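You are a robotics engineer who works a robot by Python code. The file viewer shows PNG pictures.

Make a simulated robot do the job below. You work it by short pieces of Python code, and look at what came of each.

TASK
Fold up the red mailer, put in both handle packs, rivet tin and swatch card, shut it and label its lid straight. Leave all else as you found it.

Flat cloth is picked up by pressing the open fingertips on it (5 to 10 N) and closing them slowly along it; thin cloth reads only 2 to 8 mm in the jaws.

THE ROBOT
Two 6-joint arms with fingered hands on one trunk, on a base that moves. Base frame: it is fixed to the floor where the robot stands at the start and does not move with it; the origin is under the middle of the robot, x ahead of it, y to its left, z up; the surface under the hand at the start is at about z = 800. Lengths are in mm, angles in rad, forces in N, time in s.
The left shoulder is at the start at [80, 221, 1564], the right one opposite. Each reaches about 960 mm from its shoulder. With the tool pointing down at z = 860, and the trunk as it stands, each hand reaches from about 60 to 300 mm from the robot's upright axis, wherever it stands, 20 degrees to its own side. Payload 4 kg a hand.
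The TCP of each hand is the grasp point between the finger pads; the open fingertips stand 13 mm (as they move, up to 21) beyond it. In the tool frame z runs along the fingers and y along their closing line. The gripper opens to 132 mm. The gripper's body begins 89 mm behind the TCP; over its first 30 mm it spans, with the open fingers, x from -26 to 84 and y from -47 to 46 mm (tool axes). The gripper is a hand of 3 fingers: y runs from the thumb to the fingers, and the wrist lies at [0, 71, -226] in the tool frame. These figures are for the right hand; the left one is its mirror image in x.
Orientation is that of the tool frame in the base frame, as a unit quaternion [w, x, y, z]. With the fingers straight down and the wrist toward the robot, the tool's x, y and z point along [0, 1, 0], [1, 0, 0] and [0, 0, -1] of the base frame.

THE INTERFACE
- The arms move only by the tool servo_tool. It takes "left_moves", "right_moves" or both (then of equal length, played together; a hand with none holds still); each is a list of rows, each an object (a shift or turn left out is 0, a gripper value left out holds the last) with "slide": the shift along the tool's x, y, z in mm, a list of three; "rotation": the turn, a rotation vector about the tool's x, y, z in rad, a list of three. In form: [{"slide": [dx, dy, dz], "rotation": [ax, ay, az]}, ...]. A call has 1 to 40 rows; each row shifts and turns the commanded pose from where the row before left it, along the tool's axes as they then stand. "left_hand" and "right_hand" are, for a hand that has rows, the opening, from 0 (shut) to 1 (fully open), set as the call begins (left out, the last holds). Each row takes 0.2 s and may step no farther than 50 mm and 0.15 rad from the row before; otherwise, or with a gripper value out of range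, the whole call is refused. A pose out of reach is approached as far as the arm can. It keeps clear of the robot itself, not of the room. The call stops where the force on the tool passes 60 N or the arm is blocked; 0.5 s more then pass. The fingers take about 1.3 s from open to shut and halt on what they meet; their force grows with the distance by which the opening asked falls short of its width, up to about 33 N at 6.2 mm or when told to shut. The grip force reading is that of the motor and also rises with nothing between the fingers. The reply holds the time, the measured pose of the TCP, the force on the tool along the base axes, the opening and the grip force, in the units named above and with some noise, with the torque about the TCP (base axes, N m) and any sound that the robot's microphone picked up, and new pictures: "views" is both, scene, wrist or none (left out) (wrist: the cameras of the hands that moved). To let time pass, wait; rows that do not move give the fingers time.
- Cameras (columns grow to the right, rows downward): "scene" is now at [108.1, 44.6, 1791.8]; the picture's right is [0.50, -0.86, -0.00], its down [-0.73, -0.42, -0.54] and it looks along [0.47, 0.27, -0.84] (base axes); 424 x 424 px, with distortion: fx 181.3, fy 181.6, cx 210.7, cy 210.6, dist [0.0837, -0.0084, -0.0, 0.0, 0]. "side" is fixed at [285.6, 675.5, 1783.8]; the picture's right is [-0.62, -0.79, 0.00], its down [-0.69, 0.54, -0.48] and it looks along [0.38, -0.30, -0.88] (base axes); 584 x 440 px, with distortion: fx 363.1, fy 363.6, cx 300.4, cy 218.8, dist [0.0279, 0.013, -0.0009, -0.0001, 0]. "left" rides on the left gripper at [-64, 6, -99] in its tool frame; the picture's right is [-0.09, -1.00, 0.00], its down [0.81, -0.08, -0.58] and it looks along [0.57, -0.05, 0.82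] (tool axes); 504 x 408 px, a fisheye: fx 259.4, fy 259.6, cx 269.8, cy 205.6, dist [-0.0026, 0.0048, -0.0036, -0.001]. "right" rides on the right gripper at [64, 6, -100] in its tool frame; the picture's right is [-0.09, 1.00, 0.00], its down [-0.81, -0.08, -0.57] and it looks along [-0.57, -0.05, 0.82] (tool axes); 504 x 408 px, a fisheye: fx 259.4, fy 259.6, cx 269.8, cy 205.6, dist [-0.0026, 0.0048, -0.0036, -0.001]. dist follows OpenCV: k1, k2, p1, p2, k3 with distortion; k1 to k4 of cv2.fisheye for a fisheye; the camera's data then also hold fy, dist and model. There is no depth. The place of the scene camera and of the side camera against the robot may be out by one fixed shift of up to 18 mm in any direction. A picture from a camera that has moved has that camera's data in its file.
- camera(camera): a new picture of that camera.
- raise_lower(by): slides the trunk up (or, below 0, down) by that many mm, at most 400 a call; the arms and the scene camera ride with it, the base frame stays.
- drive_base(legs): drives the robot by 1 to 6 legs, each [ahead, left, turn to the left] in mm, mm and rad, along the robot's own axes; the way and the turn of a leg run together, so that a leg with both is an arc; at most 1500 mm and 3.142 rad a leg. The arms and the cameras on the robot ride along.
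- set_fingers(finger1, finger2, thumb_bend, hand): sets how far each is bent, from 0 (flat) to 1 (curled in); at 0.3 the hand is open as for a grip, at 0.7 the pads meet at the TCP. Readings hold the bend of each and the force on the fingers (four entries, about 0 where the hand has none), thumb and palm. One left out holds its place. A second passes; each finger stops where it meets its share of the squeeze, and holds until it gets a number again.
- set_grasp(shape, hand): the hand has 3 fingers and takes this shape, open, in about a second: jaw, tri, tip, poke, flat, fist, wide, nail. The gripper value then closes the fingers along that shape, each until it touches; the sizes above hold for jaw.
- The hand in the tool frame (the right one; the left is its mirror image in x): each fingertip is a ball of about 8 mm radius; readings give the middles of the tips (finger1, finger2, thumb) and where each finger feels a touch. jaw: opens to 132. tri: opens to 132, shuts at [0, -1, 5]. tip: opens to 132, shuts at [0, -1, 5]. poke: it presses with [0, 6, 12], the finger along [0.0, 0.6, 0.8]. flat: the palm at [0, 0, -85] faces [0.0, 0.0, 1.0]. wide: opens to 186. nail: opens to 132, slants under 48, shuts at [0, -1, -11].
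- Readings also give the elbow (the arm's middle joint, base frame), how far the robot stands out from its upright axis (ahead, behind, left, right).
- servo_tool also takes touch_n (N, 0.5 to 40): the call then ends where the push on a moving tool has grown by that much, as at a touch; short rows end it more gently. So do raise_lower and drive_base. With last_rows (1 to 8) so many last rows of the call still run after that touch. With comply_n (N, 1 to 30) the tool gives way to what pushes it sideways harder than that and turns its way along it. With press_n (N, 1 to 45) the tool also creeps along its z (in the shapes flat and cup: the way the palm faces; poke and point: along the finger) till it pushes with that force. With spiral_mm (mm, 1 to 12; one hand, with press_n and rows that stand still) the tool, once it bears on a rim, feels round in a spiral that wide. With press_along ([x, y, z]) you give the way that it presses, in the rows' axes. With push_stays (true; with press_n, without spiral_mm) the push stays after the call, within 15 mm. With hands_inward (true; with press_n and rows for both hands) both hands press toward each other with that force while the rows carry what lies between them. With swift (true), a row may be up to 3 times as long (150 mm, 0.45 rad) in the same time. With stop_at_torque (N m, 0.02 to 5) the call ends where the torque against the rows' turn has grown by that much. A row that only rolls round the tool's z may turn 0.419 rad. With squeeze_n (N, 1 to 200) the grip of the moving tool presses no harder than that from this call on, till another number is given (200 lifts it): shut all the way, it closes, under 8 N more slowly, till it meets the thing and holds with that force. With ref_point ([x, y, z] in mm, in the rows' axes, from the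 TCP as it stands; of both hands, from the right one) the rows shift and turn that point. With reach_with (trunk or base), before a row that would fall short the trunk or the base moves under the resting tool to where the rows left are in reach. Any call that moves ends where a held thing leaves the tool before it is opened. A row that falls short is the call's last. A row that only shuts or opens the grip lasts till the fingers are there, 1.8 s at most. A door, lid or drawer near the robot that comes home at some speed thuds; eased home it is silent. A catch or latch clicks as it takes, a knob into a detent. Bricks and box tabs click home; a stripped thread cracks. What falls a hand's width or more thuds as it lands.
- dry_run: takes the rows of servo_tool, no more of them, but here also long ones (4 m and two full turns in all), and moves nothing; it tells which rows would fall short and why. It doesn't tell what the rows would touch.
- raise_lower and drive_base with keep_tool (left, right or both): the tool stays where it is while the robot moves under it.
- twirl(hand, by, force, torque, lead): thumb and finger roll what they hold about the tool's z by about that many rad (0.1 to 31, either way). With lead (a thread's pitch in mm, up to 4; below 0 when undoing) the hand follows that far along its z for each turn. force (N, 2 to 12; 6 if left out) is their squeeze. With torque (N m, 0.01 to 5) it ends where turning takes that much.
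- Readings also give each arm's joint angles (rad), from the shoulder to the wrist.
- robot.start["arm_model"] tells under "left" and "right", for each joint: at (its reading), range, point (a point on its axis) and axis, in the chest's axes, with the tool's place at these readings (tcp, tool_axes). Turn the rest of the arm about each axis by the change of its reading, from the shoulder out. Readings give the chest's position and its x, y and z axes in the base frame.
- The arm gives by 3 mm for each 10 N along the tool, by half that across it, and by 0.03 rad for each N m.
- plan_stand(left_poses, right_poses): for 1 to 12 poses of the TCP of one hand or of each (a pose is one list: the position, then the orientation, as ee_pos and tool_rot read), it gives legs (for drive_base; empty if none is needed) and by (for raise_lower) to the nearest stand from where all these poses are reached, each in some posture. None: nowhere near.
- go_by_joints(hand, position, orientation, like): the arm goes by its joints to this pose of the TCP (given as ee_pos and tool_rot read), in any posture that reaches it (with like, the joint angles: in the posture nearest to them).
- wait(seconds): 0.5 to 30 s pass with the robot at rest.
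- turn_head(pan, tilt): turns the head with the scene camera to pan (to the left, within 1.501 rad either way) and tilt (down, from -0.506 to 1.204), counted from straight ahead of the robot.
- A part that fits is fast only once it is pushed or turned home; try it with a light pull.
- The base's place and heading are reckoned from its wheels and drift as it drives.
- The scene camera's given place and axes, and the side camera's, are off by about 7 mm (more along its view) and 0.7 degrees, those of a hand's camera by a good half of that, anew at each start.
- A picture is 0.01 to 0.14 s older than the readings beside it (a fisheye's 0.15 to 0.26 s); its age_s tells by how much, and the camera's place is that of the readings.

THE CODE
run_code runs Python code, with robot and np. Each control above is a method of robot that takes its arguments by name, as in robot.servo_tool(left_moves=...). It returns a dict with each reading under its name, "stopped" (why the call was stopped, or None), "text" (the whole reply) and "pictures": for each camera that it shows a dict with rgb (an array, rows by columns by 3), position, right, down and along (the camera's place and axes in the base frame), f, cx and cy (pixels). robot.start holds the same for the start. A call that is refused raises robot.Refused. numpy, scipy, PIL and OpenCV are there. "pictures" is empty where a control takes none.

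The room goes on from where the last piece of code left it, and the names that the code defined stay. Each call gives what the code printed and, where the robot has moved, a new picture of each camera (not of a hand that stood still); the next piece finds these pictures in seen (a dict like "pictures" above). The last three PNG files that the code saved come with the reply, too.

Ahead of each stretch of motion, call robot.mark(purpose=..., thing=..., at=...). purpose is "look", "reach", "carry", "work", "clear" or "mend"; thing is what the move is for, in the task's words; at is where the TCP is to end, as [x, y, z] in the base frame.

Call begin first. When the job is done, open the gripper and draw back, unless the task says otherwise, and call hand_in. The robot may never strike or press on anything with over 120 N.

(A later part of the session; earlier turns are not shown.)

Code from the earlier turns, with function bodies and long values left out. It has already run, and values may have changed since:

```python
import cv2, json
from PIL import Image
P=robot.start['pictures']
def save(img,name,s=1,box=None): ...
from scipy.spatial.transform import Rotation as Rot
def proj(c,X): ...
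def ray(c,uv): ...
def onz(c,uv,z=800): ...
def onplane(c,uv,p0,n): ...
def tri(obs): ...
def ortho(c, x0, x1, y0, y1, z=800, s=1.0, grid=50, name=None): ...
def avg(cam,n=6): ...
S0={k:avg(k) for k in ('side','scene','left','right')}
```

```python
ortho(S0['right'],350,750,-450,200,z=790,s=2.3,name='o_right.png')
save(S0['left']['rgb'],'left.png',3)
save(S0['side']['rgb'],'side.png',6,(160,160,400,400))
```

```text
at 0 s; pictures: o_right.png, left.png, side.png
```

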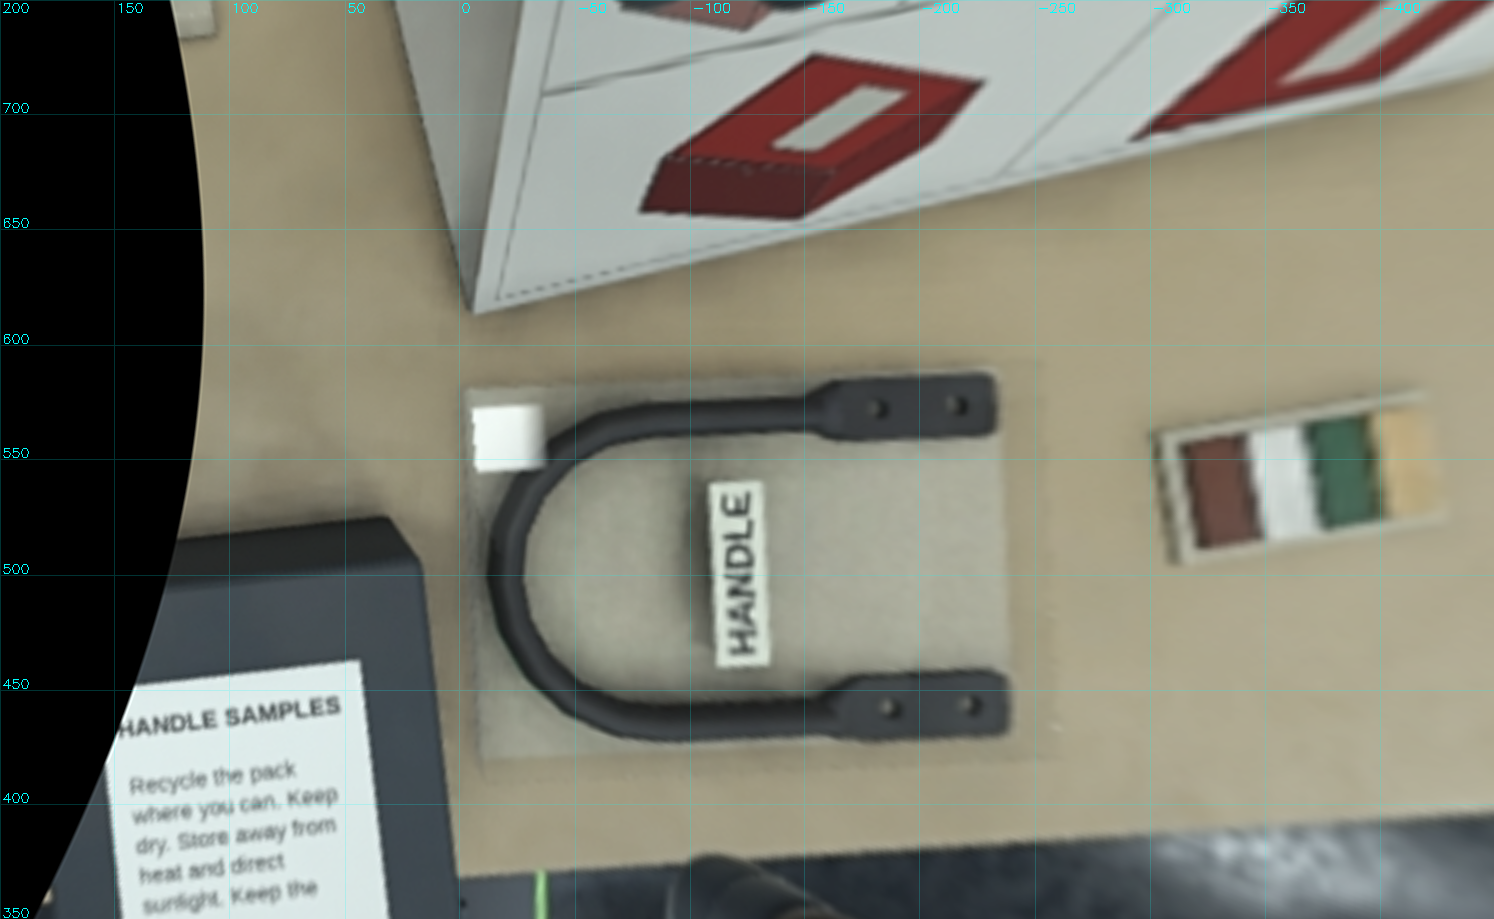

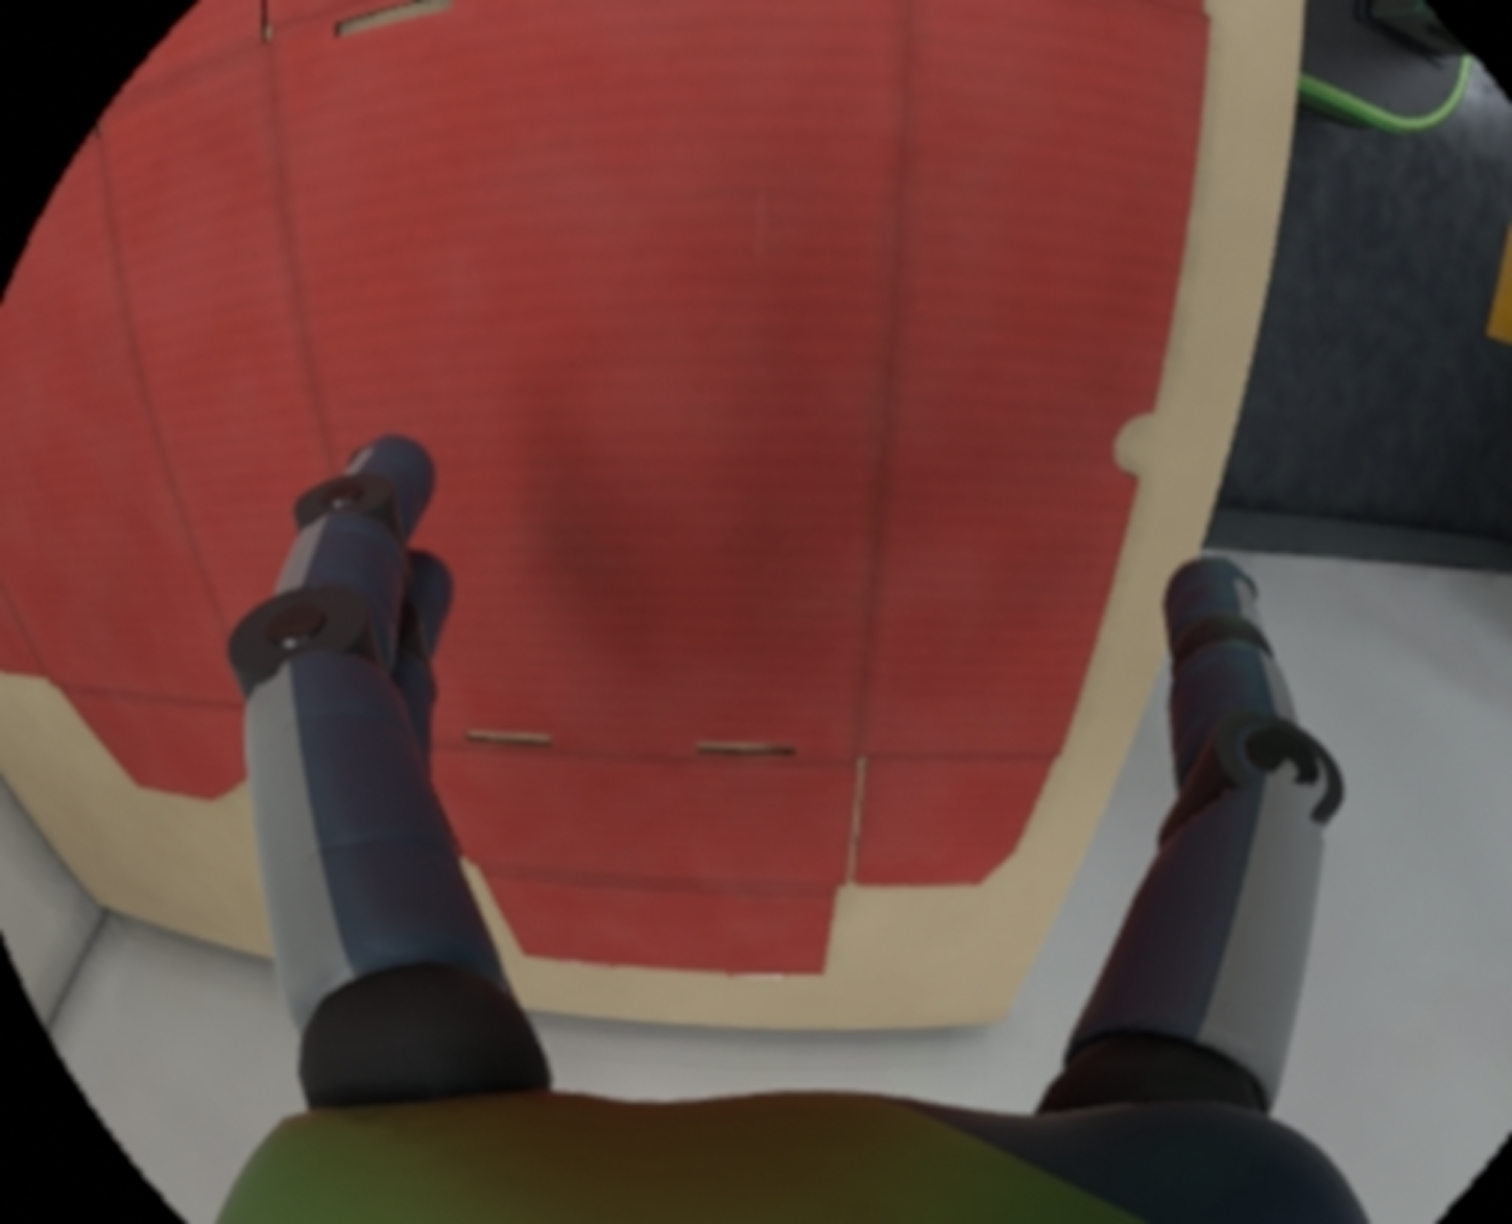

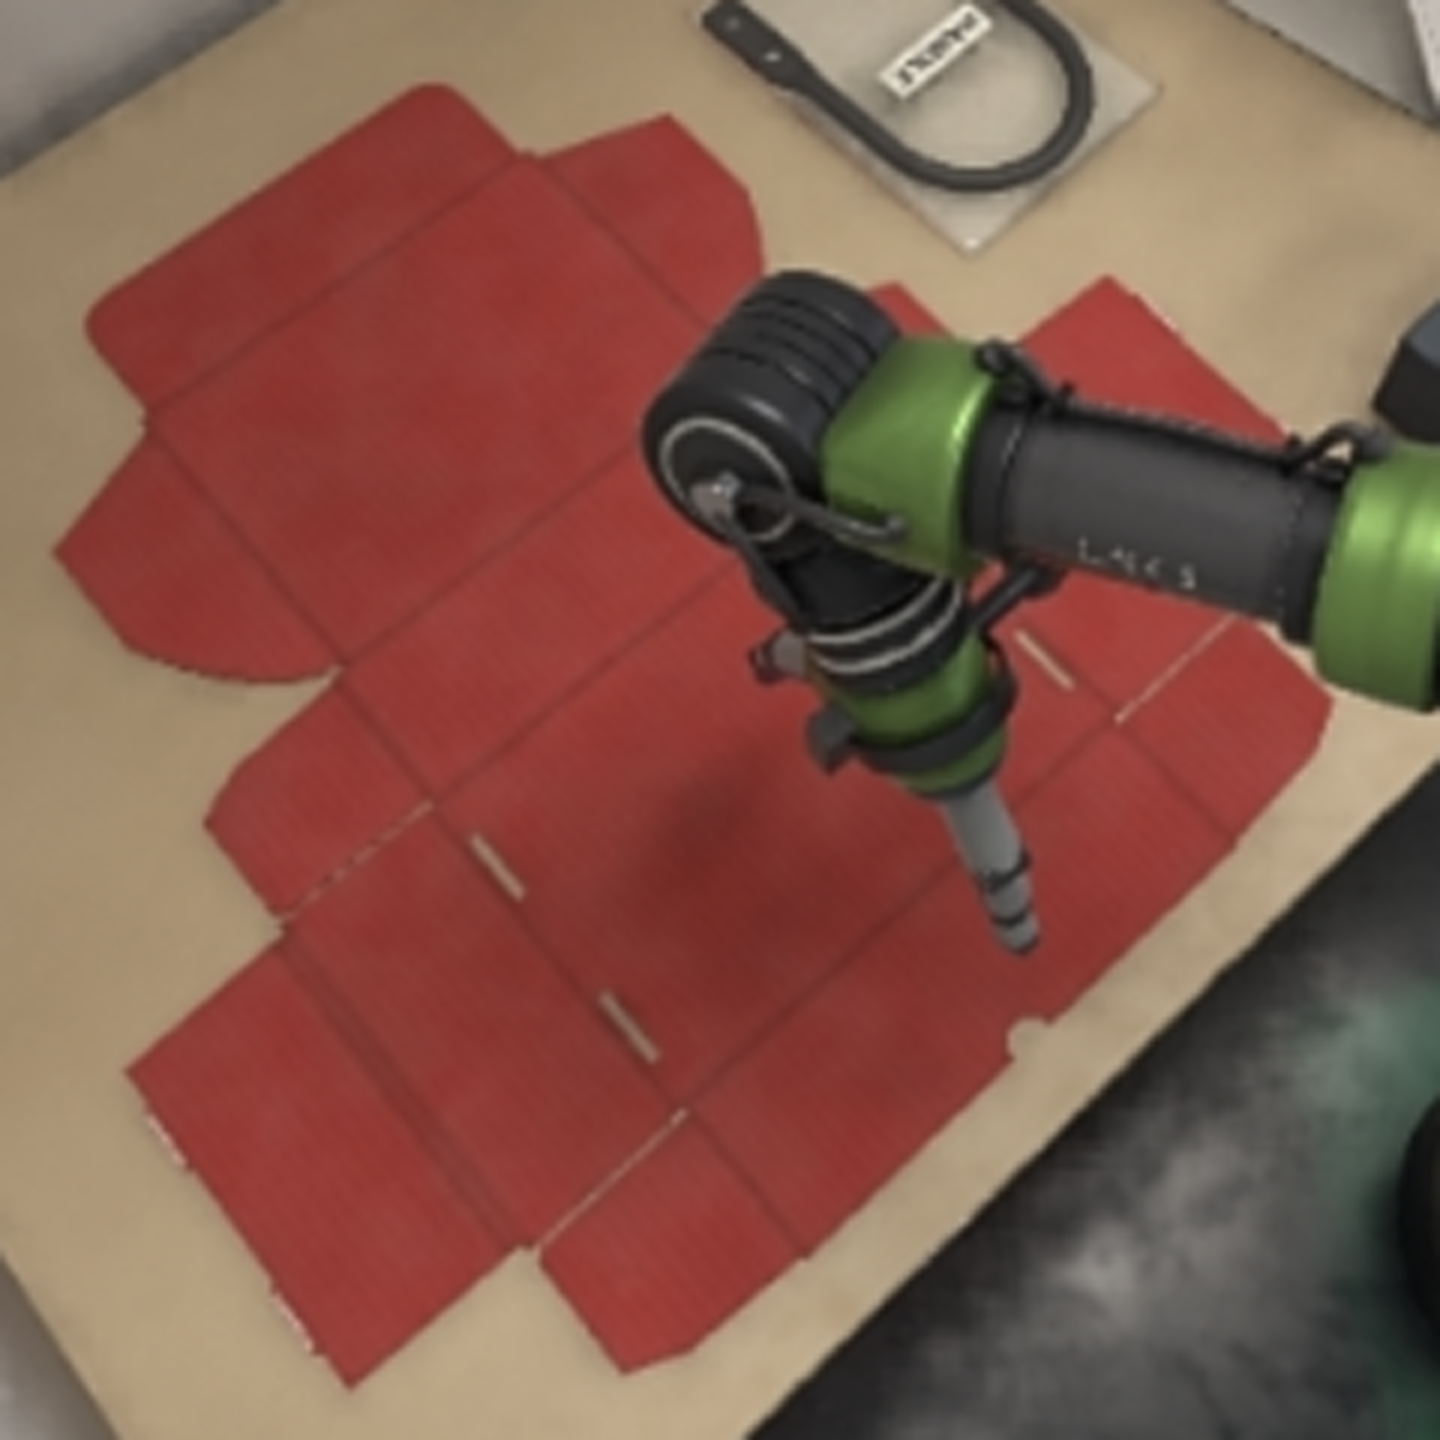

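```python
import datetime
from scipy.optimize import least_squares
AM=robot.start['arm_model']
IDX=[0,1,3,4,5,6]
def fk(h,q):
    m=AM[h]; R=np.eye(3); t=np.zeros(3); pts=[]
    for i in range(7):
        p=np.array(m['point'][i]); pts.append(R@p+t)
        if i==2: continue
        a=np.array(m['axis'][i]); a=a/np.linalg.norm(a)
        Ri=Rot.from_rotvec(a*(q[i]-m['at'][i])).as_matrix()
        t=R@(p-Ri@p)+t; R=R@Ri
    return R@np.array(m['tcp'])+t, R@np.array(m['tool_axes']).T, pts
def ik(h,p,R,q0):
    # p,R in chest frame; unconstrained newton from q0
    q=np.array(q0,float); m=AM[h]
    for it in range(60):
        Rr=np.eye(3); t=np.zeros(3); ax=[];pp=[]
        for i in IDX:
            pt=np.array(m['point'][i]); a=np.array(m['axis'][i]); a=a/np.linalg.norm(a)
            ax.append(Rr@a); pp.append(Rr@pt+t)
            Ri=Rot.from_rotvec(a*(q[i]-m['at'][i])).as_matrix(); t=Rr@(pt-Ri@pt)+t; Rr=Rr@Ri
        pc=Rr@np.array(m['tcp'])+t; Rc=Rr@np.array(m['tool_axes']).T
        e=np.r_[(p-pc)/300,Rot.from_matrix(R@Rc.T).as_rotvec()]
        if np.linalg.norm(e)<1e-4: return q,True
        J=np.array([np.r_[np.cross(a,pc-x)/300,a] for a,x in zip(ax,pp)]).T
        dq=np.linalg.solve(J.T@J+1e-4*np.eye(6),J.T@e); n=np.abs(dq).max()
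        if n>.3: dq*=.3/n
        q[IDX]+=dq
    return q,False
def margin(h,q):
    r=np.array(AM[h]['range']); mm=np.minimum(q-r[:,0],r[:,1]-q)[IDX]; return mm.min(),IDX[int(mm.argmin())]
def TR(yaw=0,pitch=0,roll=0):
    # yaw (deg): direction of tool y (thumb->fingers) from +x toward +y. pitch: tool z swings toward tool y. roll: tool z swings toward tool x
    R0=np.array([[0,1,0],[1,0,0],[0,0,-1.]]).T
    return Rot.from_euler('z',yaw,degrees=True).as_matrix()@R0@Rot.from_euler('x',-pitch,degrees=True).as_matrix()@Rot.from_euler('y',roll,degrees=True).as_matrix()
def test(h,p,R,chest,q0=None):
    if q0 is None:
        q0=np.array(AM[h]['at']); p0,R0,_=fk(h,q0)
        rv=Rot.from_matrix(R@R0.T).as_rotvec()
        for s in (.25,.5,.75):
            q0,ok=ik(h,p0+s*(np.array(p)-chest-p0),Rot.from_rotvec(rv*s).as_matrix()@R0,q0)
    q,ok=ik(h,np.array(p)-chest,R,q0); m,j=margin(h,q)
    return ok,m,j,q
print(TR(0,20)[:,2].round(2),TR(90)[:,1],TR(0,0,20)[:,2].round(2))
O=np.array([553,495,800.])
cases=[('R front scoop','right',(-150,-50,5),TR(0,12)),('R front over','right',(-35,-50,60),TR(0,25)),
('R dust scoop','right',(260,-170,5),TR(90,12)),('R lid up','right',(80,-110,220),TR(90,12)),
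('R side scoop','right',(0,-275,5),TR(90,12)),('R side up','right',(0,-100,150),TR(90,12)),('R pinch','right',(0,-125,30),TR(90,0)),
('L hold','left',(0,40,10),TR(90,0)),('L hold2','left',(0,40,10),TR(90,-20,0)),('L hold3','left',(0,40,10),TR(0,30)),
('L side scoop','left',(0,275,5),TR(-90,12)),('L pinch','left',(0,125,30),TR(-90,0)),('R pack','right',(0,0,20),TR(0,0)),('R pack t','right',(0,0,20),TR(0,15)),('R pack far','right',(290,-310,10),TR(90,0))]
for rx in (0,80):
  for dz in (0,-100,-200):
    chest=np.array([rx,470,1564+dz]); print(rx,dz)
    s=''
    for n,h,p,R in cases:
        ok,m,j,q=test(h,O+p,R,chest); s+=f"{n}:{'%.2f(j%d)'%(m,j) if ok else 'FAR'}  "
    print(s)
```

```text
[ 0.3  0.  -0.9] [0. 1. 0.] [ 0.   0.3 -0.9]
0 0
R front scoop:0.38(j5)  R front over:0.44(j5)  R dust scoop:FAR  R lid up:0.25(j5)  R side scoop:0.54(j3)  R side up:0.28(j5)  R pinch:FAR  L hold:0.37(j3)  L hold2:FAR  L hold3:0.72(j5)  L side scoop:0.50(j3)  L pinch:0.49(j3)  R pack:FAR  R pack t:FAR  R pack far:FAR  
0 -100
R front scoop:0.06(j5)  R front over:0.12(j5)  R dust scoop:FAR  R lid up:0.01(j5)  R side scoop:0.54(j5)  R side up:0.03(j5)  R pinch:0.29(j5)  L hold:0.65(j5)  L hold2:0.58(j5)  L hold3:0.35(j5)  L side scoop:0.59(j5)  L pinch:0.32(j5)  R pack:FAR  R pack t:0.23(j5)  R pack far:FAR  
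0 -200
R front scoop:-0.23(j5)  R front over:-0.16(j5)  R dust scoop:FAR  R lid up:-0.19(j5)  R side scoop:0.27(j5)  R side up:-0.20(j5)  R pinch:0.05(j5)  L hold:0.42(j5)  L hold2:0.42(j5)  L hold3:0.06(j5)  L side scoop:0.33(j5)  L pinch:0.09(j5)  R pack:-0.17(j5)  R pack t:-0.09(j5)  R pack far:FAR  
80 0
R front scoop:0.37(j5)  R front over:0.39(j5)  R dust scoop:FAR  R lid up:0.11(j5)  R side scoop:0.77(j5)  R side up:0.18(j5)  R pinch:0.45(j5)  L hold:0.87(j5)  L hold2:0.72(j5)  L hold3:0.63(j5)  L side scoop:0.83(j5)  L pinch:0.49(j5)  R pack:FAR  R pack t:0.49(j5)  R pack far:FAR  
80 -100
R front scoop:0.07(j5)  R front over:0.09(j5)  R dust scoop:FAR  R lid up:-0.13(j5)  R side scoop:0.48(j5)  R side up:-0.07(j5)  R pinch:0.17(j5)  L hold:0.62(j5)  L hold2:0.55(j5)  L hold3:0.31(j5)  L side scoop:0.54(j5)  L pinch:0.23(j5)  R pack:0.00(j5)  R pack t:0.12(j5)  R pack far:FAR  
80 -200
R front scoop:-0.20(j5)  R front over:-0.20(j5)  R dust scoop:FAR  R lid up:-0.33(j5)  R side scoop:0.22(j5)  R side up:-0.30(j5)  R pinch:-0.06(j5)  L hold:0.39(j5)  L hold2:0.40(j5)  L hold3:0.02(j5)  L side scoop:0.28(j5)  L pinch:0.00(j5)  R pack:-0.29(j5)  R pack t:-0.16(j5)  R pack far:FAR
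at 0 s; pictures: none, as the robot has not moved
```

```python
for rx in (140,190,240):
  for dz in (20,-30,-80):
    chest=np.array([rx,470,1564+dz]); print(rx,dz)
    s=''
    for n,h,p,R in cases:
        ok,m,j,q=test(h,O+p,R,chest); s+=f"{n}:{'%.2f(j%d)'%(m,j) if ok else 'FAR'}  "
    print(s)
ortho(S0['side'],-400,600,-500,900,z=280,s=.9,grid=100,name='o_side.png')
save(S0['side']['rgb'],'side.png',5,(370,200,584,440))
```

```text
140 20
R front scoop:0.46(j5)  R front over:0.45(j5)  R dust scoop:FAR  R lid up:0.08(j5)  R side scoop:0.80(j5)  R side up:0.19(j5)  R pinch:0.42(j5)  L hold:0.91(j5)  L hold2:0.73(j5)  L hold3:0.68(j5)  L side scoop:0.87(j5)  L pinch:0.48(j5)  R pack:0.28(j3)  R pack t:0.49(j5)  R pack far:FAR  
140 -30
R front scoop:0.32(j5)  R front over:0.30(j5)  R dust scoop:FAR  R lid up:-0.04(j5)  R side scoop:0.65(j5)  R side up:0.06(j5)  R pinch:0.28(j5)  L hold:0.79(j5)  L hold2:0.65(j5)  L hold3:0.52(j5)  L side scoop:0.73(j5)  L pinch:0.34(j5)  R pack:0.18(j5)  R pack t:0.31(j5)  R pack far:FAR  
140 -80
R front scoop:0.18(j5)  R front over:0.15(j5)  R dust scoop:FAR  R lid up:-0.16(j5)  R side scoop:0.52(j5)  R side up:-0.07(j5)  R pinch:0.15(j5)  L hold:0.67(j5)  L hold2:0.57(j5)  L hold3:0.37(j5)  L side scoop:0.59(j5)  L pinch:0.22(j5)  R pack:-0.00(j5)  R pack t:0.15(j5)  R pack far:FAR  
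190 20
R front scoop:0.51(j5)  R front over:0.47(j5)  R dust scoop:FAR  R lid up:0.04(j5)  R side scoop:0.79(j5)  R side up:0.15(j5)  R pinch:0.36(j5)  L hold:0.93(j5)  L hold2:0.73(j5)  L hold3:0.69(j5)  L side scoop:0.88(j5)  L pinch:0.43(j5)  R pack:0.33(j5)  R pack t:0.47(j5)  R pack far:FAR  
190 -30
R front scoop:0.37(j5)  R front over:0.32(j5)  R dust scoop:FAR  R lid up:-0.09(j5)  R side scoop:0.66(j5)  R side up:0.02(j5)  R pinch:0.23(j5)  L hold:0.81(j5)  L hold2:0.65(j5)  L hold3:0.53(j5)  L side scoop:0.74(j5)  L pinch:0.30(j5)  R pack:0.13(j5)  R pack t:0.30(j5)  R pack far:FAR  
190 -80
R front scoop:0.24(j5)  R front over:0.18(j5)  R dust scoop:0.49(j3)  R lid up:-0.21(j5)  R side scoop:0.53(j5)  R side up:-0.11(j5)  R pinch:0.10(j5)  L hold:0.70(j5)  L hold2:0.58(j5)  L hold3:0.39(j5)  L side scoop:0.61(j5)  L pinch:0.18(j5)  R pack:-0.02(j5)  R pack t:0.15(j5)  R pack far:FAR  
240 20
R front scoop:0.59(j5)  R front over:0.50(j5)  R dust scoop:FAR  R lid up:-0.00(j5)  R side scoop:0.81(j5)  R side up:0.13(j5)  R pinch:0.31(j5)  L hold:0.93(j1)  L hold2:0.74(j5)  L hold3:0.71(j5)  L side scoop:0.91(j1)  L pinch:0.39(j5)  R pack:0.29(j5)  R pack t:0.47(j5)  R pack far:FAR  
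240 -30
R front scoop:0.46(j5)  R front over:0.36(j5)  R dust scoop:0.55(j3)  R lid up:-0.13(j5)  R side scoop:0.68(j5)  R side up:-0.01(j5)  R pinch:0.18(j5)  L hold:0.86(j5)  L hold2:0.67(j5)  L hold3:0.56(j5)  L side scoop:0.78(j5)  L pinch:0.27(j5)  R pack:0.13(j5)  R pack t:0.31(j5)  R pack far:FAR  
240 -80
R front scoop:0.33(j5)  R front over:0.22(j5)  R dust scoop:0.55(j5)  R lid up:-0.26(j5)  R side scoop:0.56(j5)  R side up:-0.14(j5)  R pinch:0.06(j5)  L hold:0.75(j5)  L hold2:0.60(j5)  L hold3:0.42(j5)  L side scoop:0.65(j5)  L pinch:0.15(j5)  R pack:-0.01(j5)  R pack t:0.17(j5)  R pack far:0.65(j5)
at 0 s; pictures: o_side.png, side.png
```

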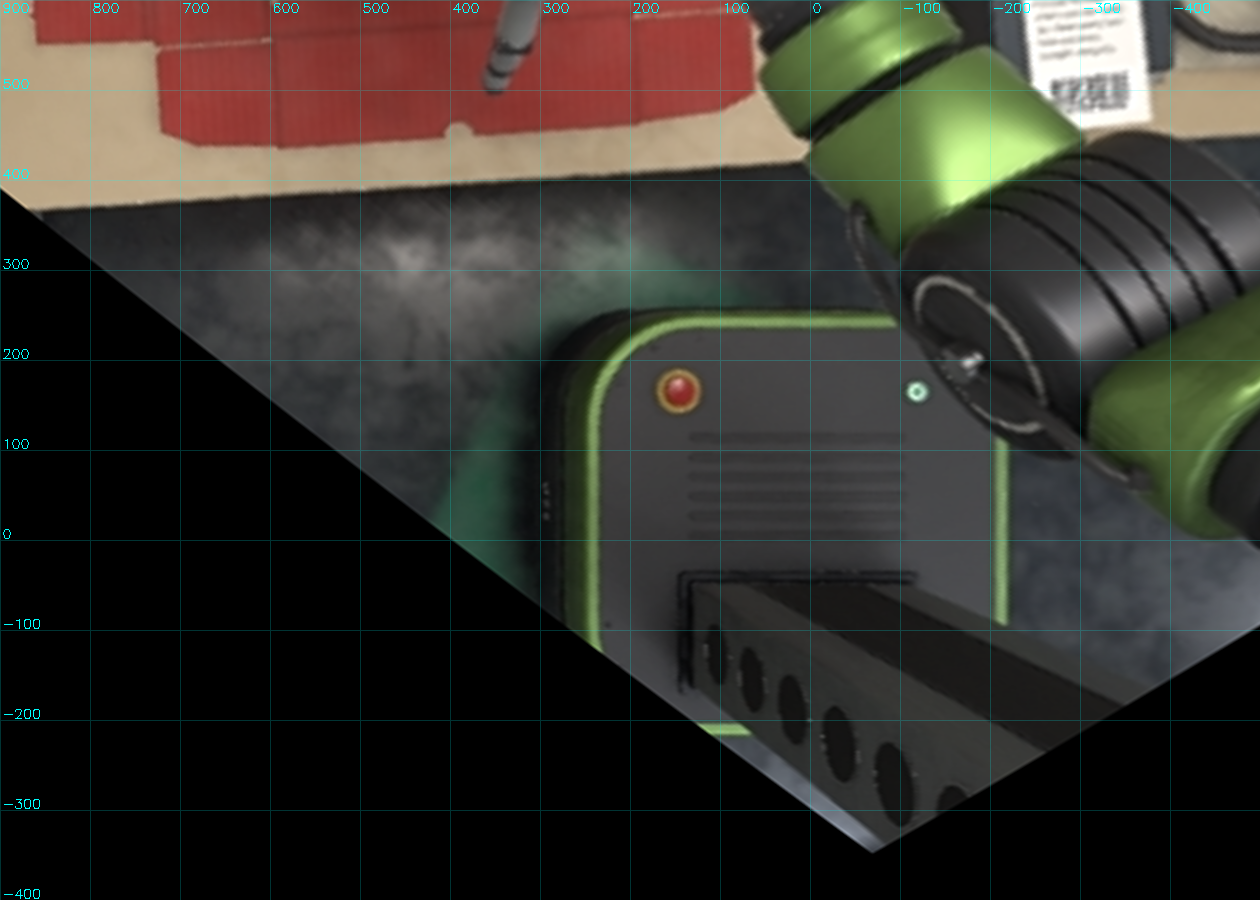

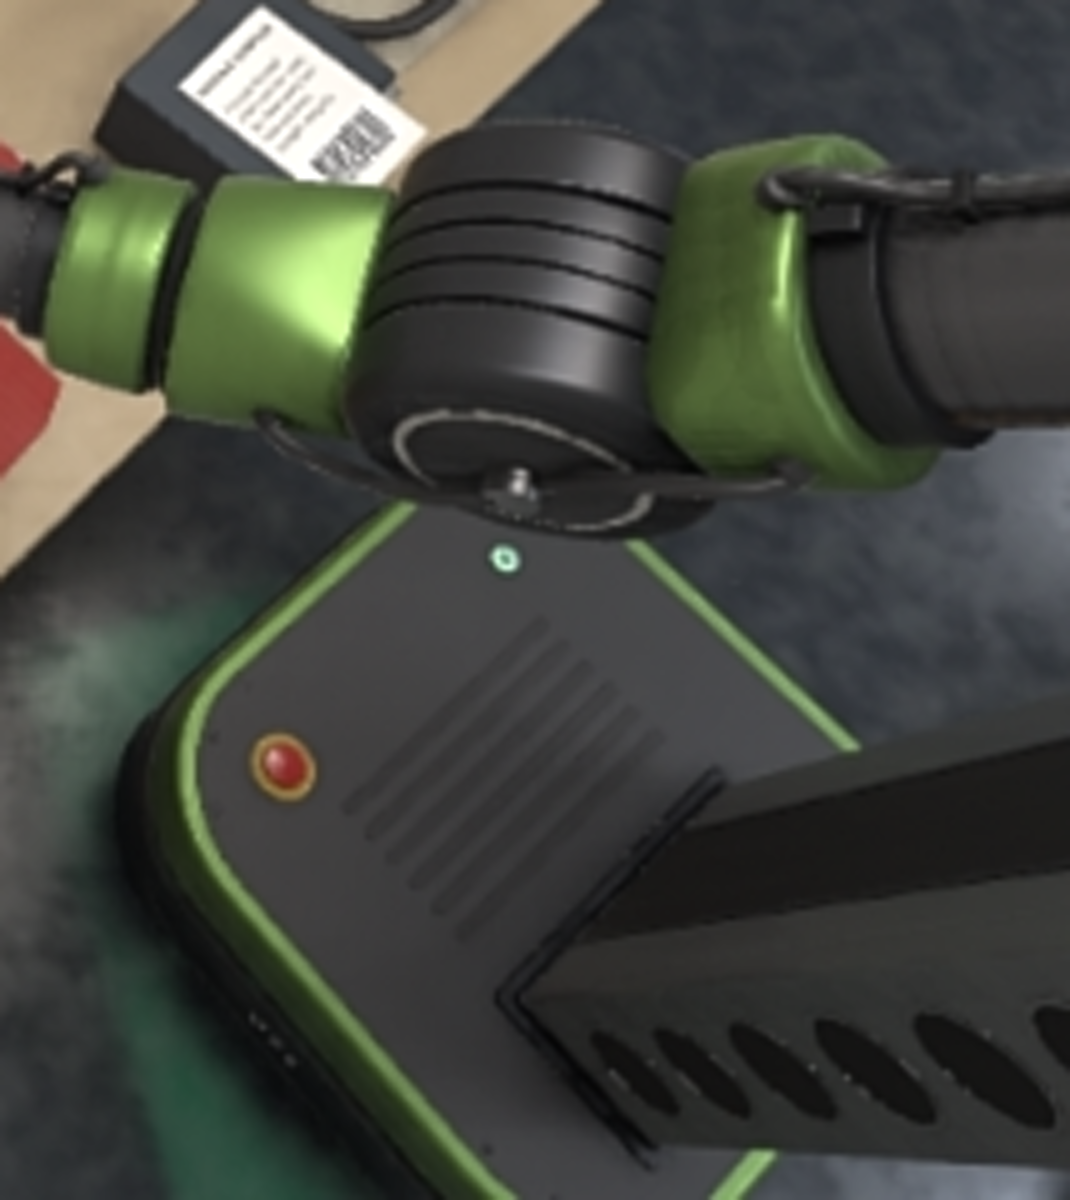

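```python
def q2R(q): return Rot.from_quat([q[1],q[2],q[3],q[0]]).as_matrix()
def R2q(R):
    q=Rot.from_matrix(R).as_quat(); return [q[3],q[0],q[1],q[2]]
def pose(r,h): return np.array(r[h+'_ee_pos'],float),q2R(r[h+'_tool_rot'])
def px(X,Y,s,x0=0,y0=0): return (x0+(X+.5)/s-.5,y0+(Y+.5)/s-.5)
p,R=pose(robot.start,'right'); c=S0['right']
for n,uv,x in [('j1',px(1190,575,2.5),22),('j2',px(1120,437,2.5),21),('tip',px(1070,415,2.5),12),('tip2',px(1043,513,2.5),-12),('th',px(325,520,2.5),0),('thj1',px(255,700,2.5),10),('base',px(1090,960,2.5),20),('thbase',px(350,1000,2.5),8)]:
    X=onplane(c,uv,p+R[:,0]*x,R[:,0]); print(n,R.T@(X-p))
for h in ('right','left'):
    p,R=pose(robot.start,h)
    T=np.array(robot.start[h+'_fingertips'])@R.T+p
    im=cv2.resize(S0[h]['rgb'],None,fx=2,fy=2,interpolation=cv2.INTER_CUBIC)
    for t in T:
        uv=proj(S0[h],t); rr=8/np.linalg.norm(t-S0[h]['position'])*259
        cv2.circle(im,(int(uv[0]*2+.5),int(uv[1]*2+.5)),int(rr*2),(255,255,0),1)
    Image.fromarray(im).save(h+'.png')
for uv in [px(245,610,5,110,130),px(210,560,5,110,130),px(845,940,5,110,130),px(900,870,5,110,130)]:
    print(onz(S0['scene'],uv,20))
save(S0['scene']['rgb'],'scene.png',8,(120,215,260,345))
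```

```text
j1 [ 22.   57.6 -58.4]
j2 [ 21.   68.1 -26.9]
tip [12.  75.1 -2.7]
tip2 [-12.   75.7  -0.5]
th [ -0.  -73.3  -0.3]
thj1 [ 10.  -53.3 -56.5]
base [ 20.   29.2 -92. ]
thbase [  8.  -28.4 -90.3]
[402.2 822.6  20. ]
[450.3 953.5  20. ]
[ 468.3 -389.6   20. ]
[ 614.2 -437.6   20. ]
at 0 s; pictures: right.png, left.png, scene.png
```

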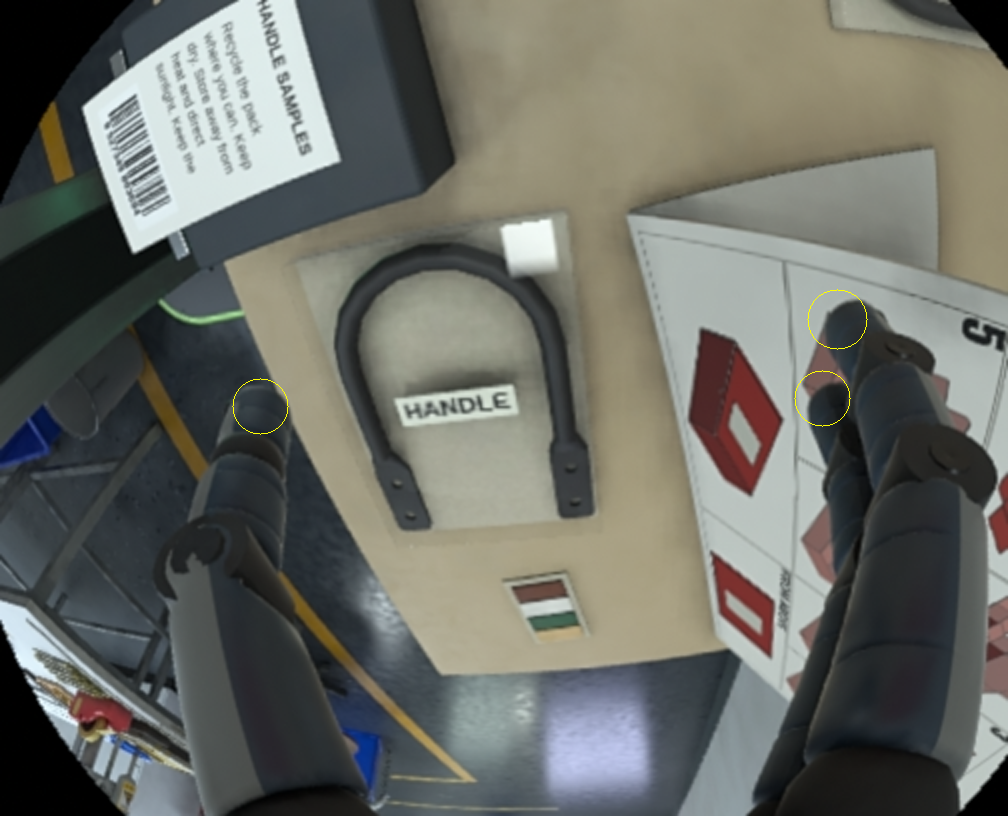

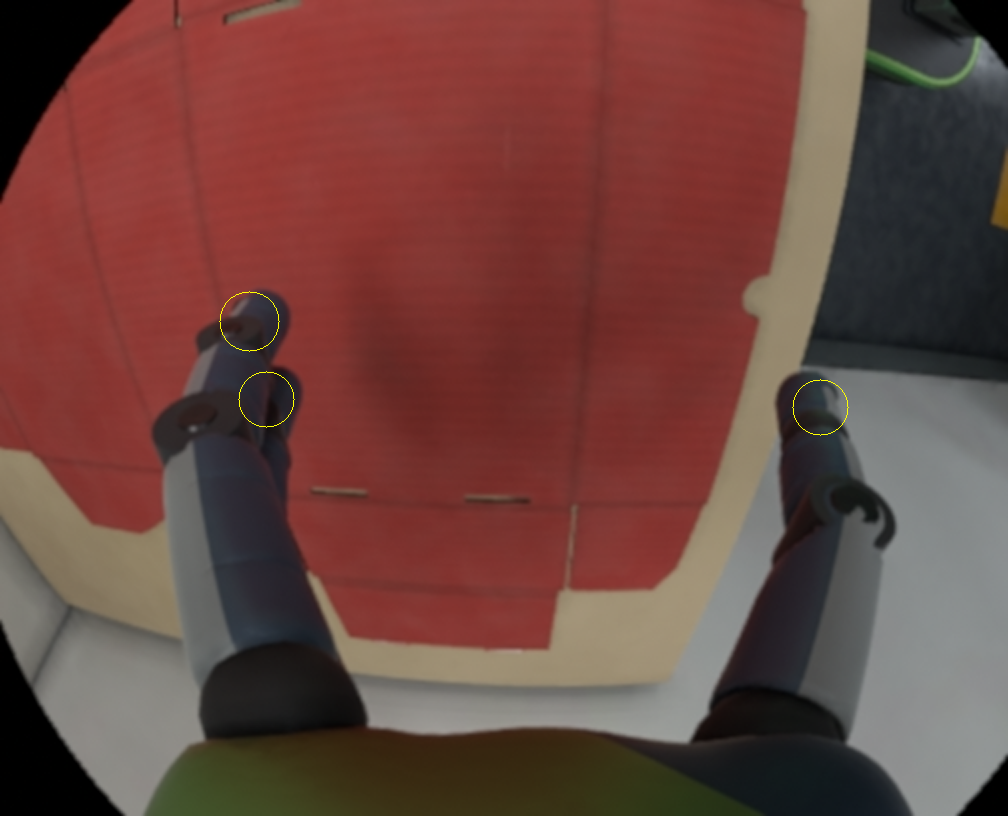

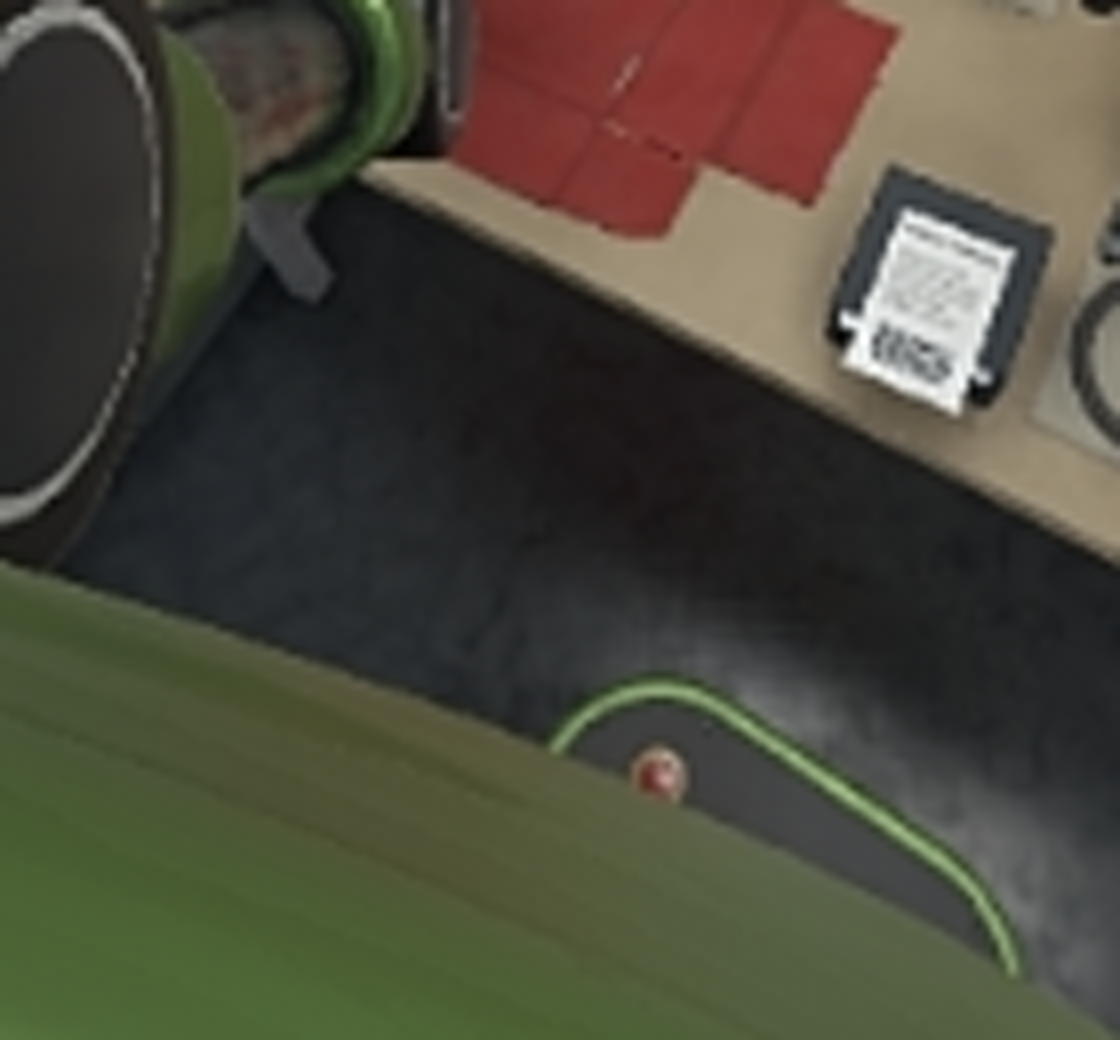

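```python
def crop(c,uv,r=20,s=10):
    x0=int(round(uv[0]))-r;y0=int(round(uv[1]))-r
    im=cv2.copyMakeBorder(c['rgb'],100,100,100,100,cv2.BORDER_CONSTANT)[y0+100:y0+100+2*r,x0+100:x0+100+2*r]
    im=cv2.resize(im,None,fx=s,fy=s,interpolation=cv2.INTER_CUBIC)
    im=(255*(im/255.)**.65).astype(np.uint8)
    cv2.drawMarker(im,(int((uv[0]-x0+.5)*s),int((uv[1]-y0+.5)*s)),(255,255,0),cv2.MARKER_CROSS,12,1)
    cv2.putText(im,f"{x0},{y0}",(2,14),0,.5,(255,255,0),1)
    return im
rows=[]
for h in ('right','left'):
    p,R=pose(robot.start,h); T=np.array(robot.start[h+'_fingertips'])@R.T+p
    rows.append(np.hstack([crop(S0[h],proj(S0[h],t),25,8) for t in T]))
Image.fromarray(np.vstack(rows)).save('a.png')
rows=[]
for cam in ('side','scene'):
    L=[]
    for h in ('right','left'):
        p,R=pose(robot.start,h); T=np.array(robot.start[h+'_fingertips'])@R.T+p
        L+= [crop(S0[cam],proj(S0[cam],t),20,10) for t in T[[0,2]]]
    rows.append(np.hstack(L))
Image.fromarray(np.vstack(rows)).save('b.png')
save(S0['side']['rgb'],'side.png',6,(260,90,520,260))
```

```text
at 0 s; pictures: a.png, b.png, side.png
```

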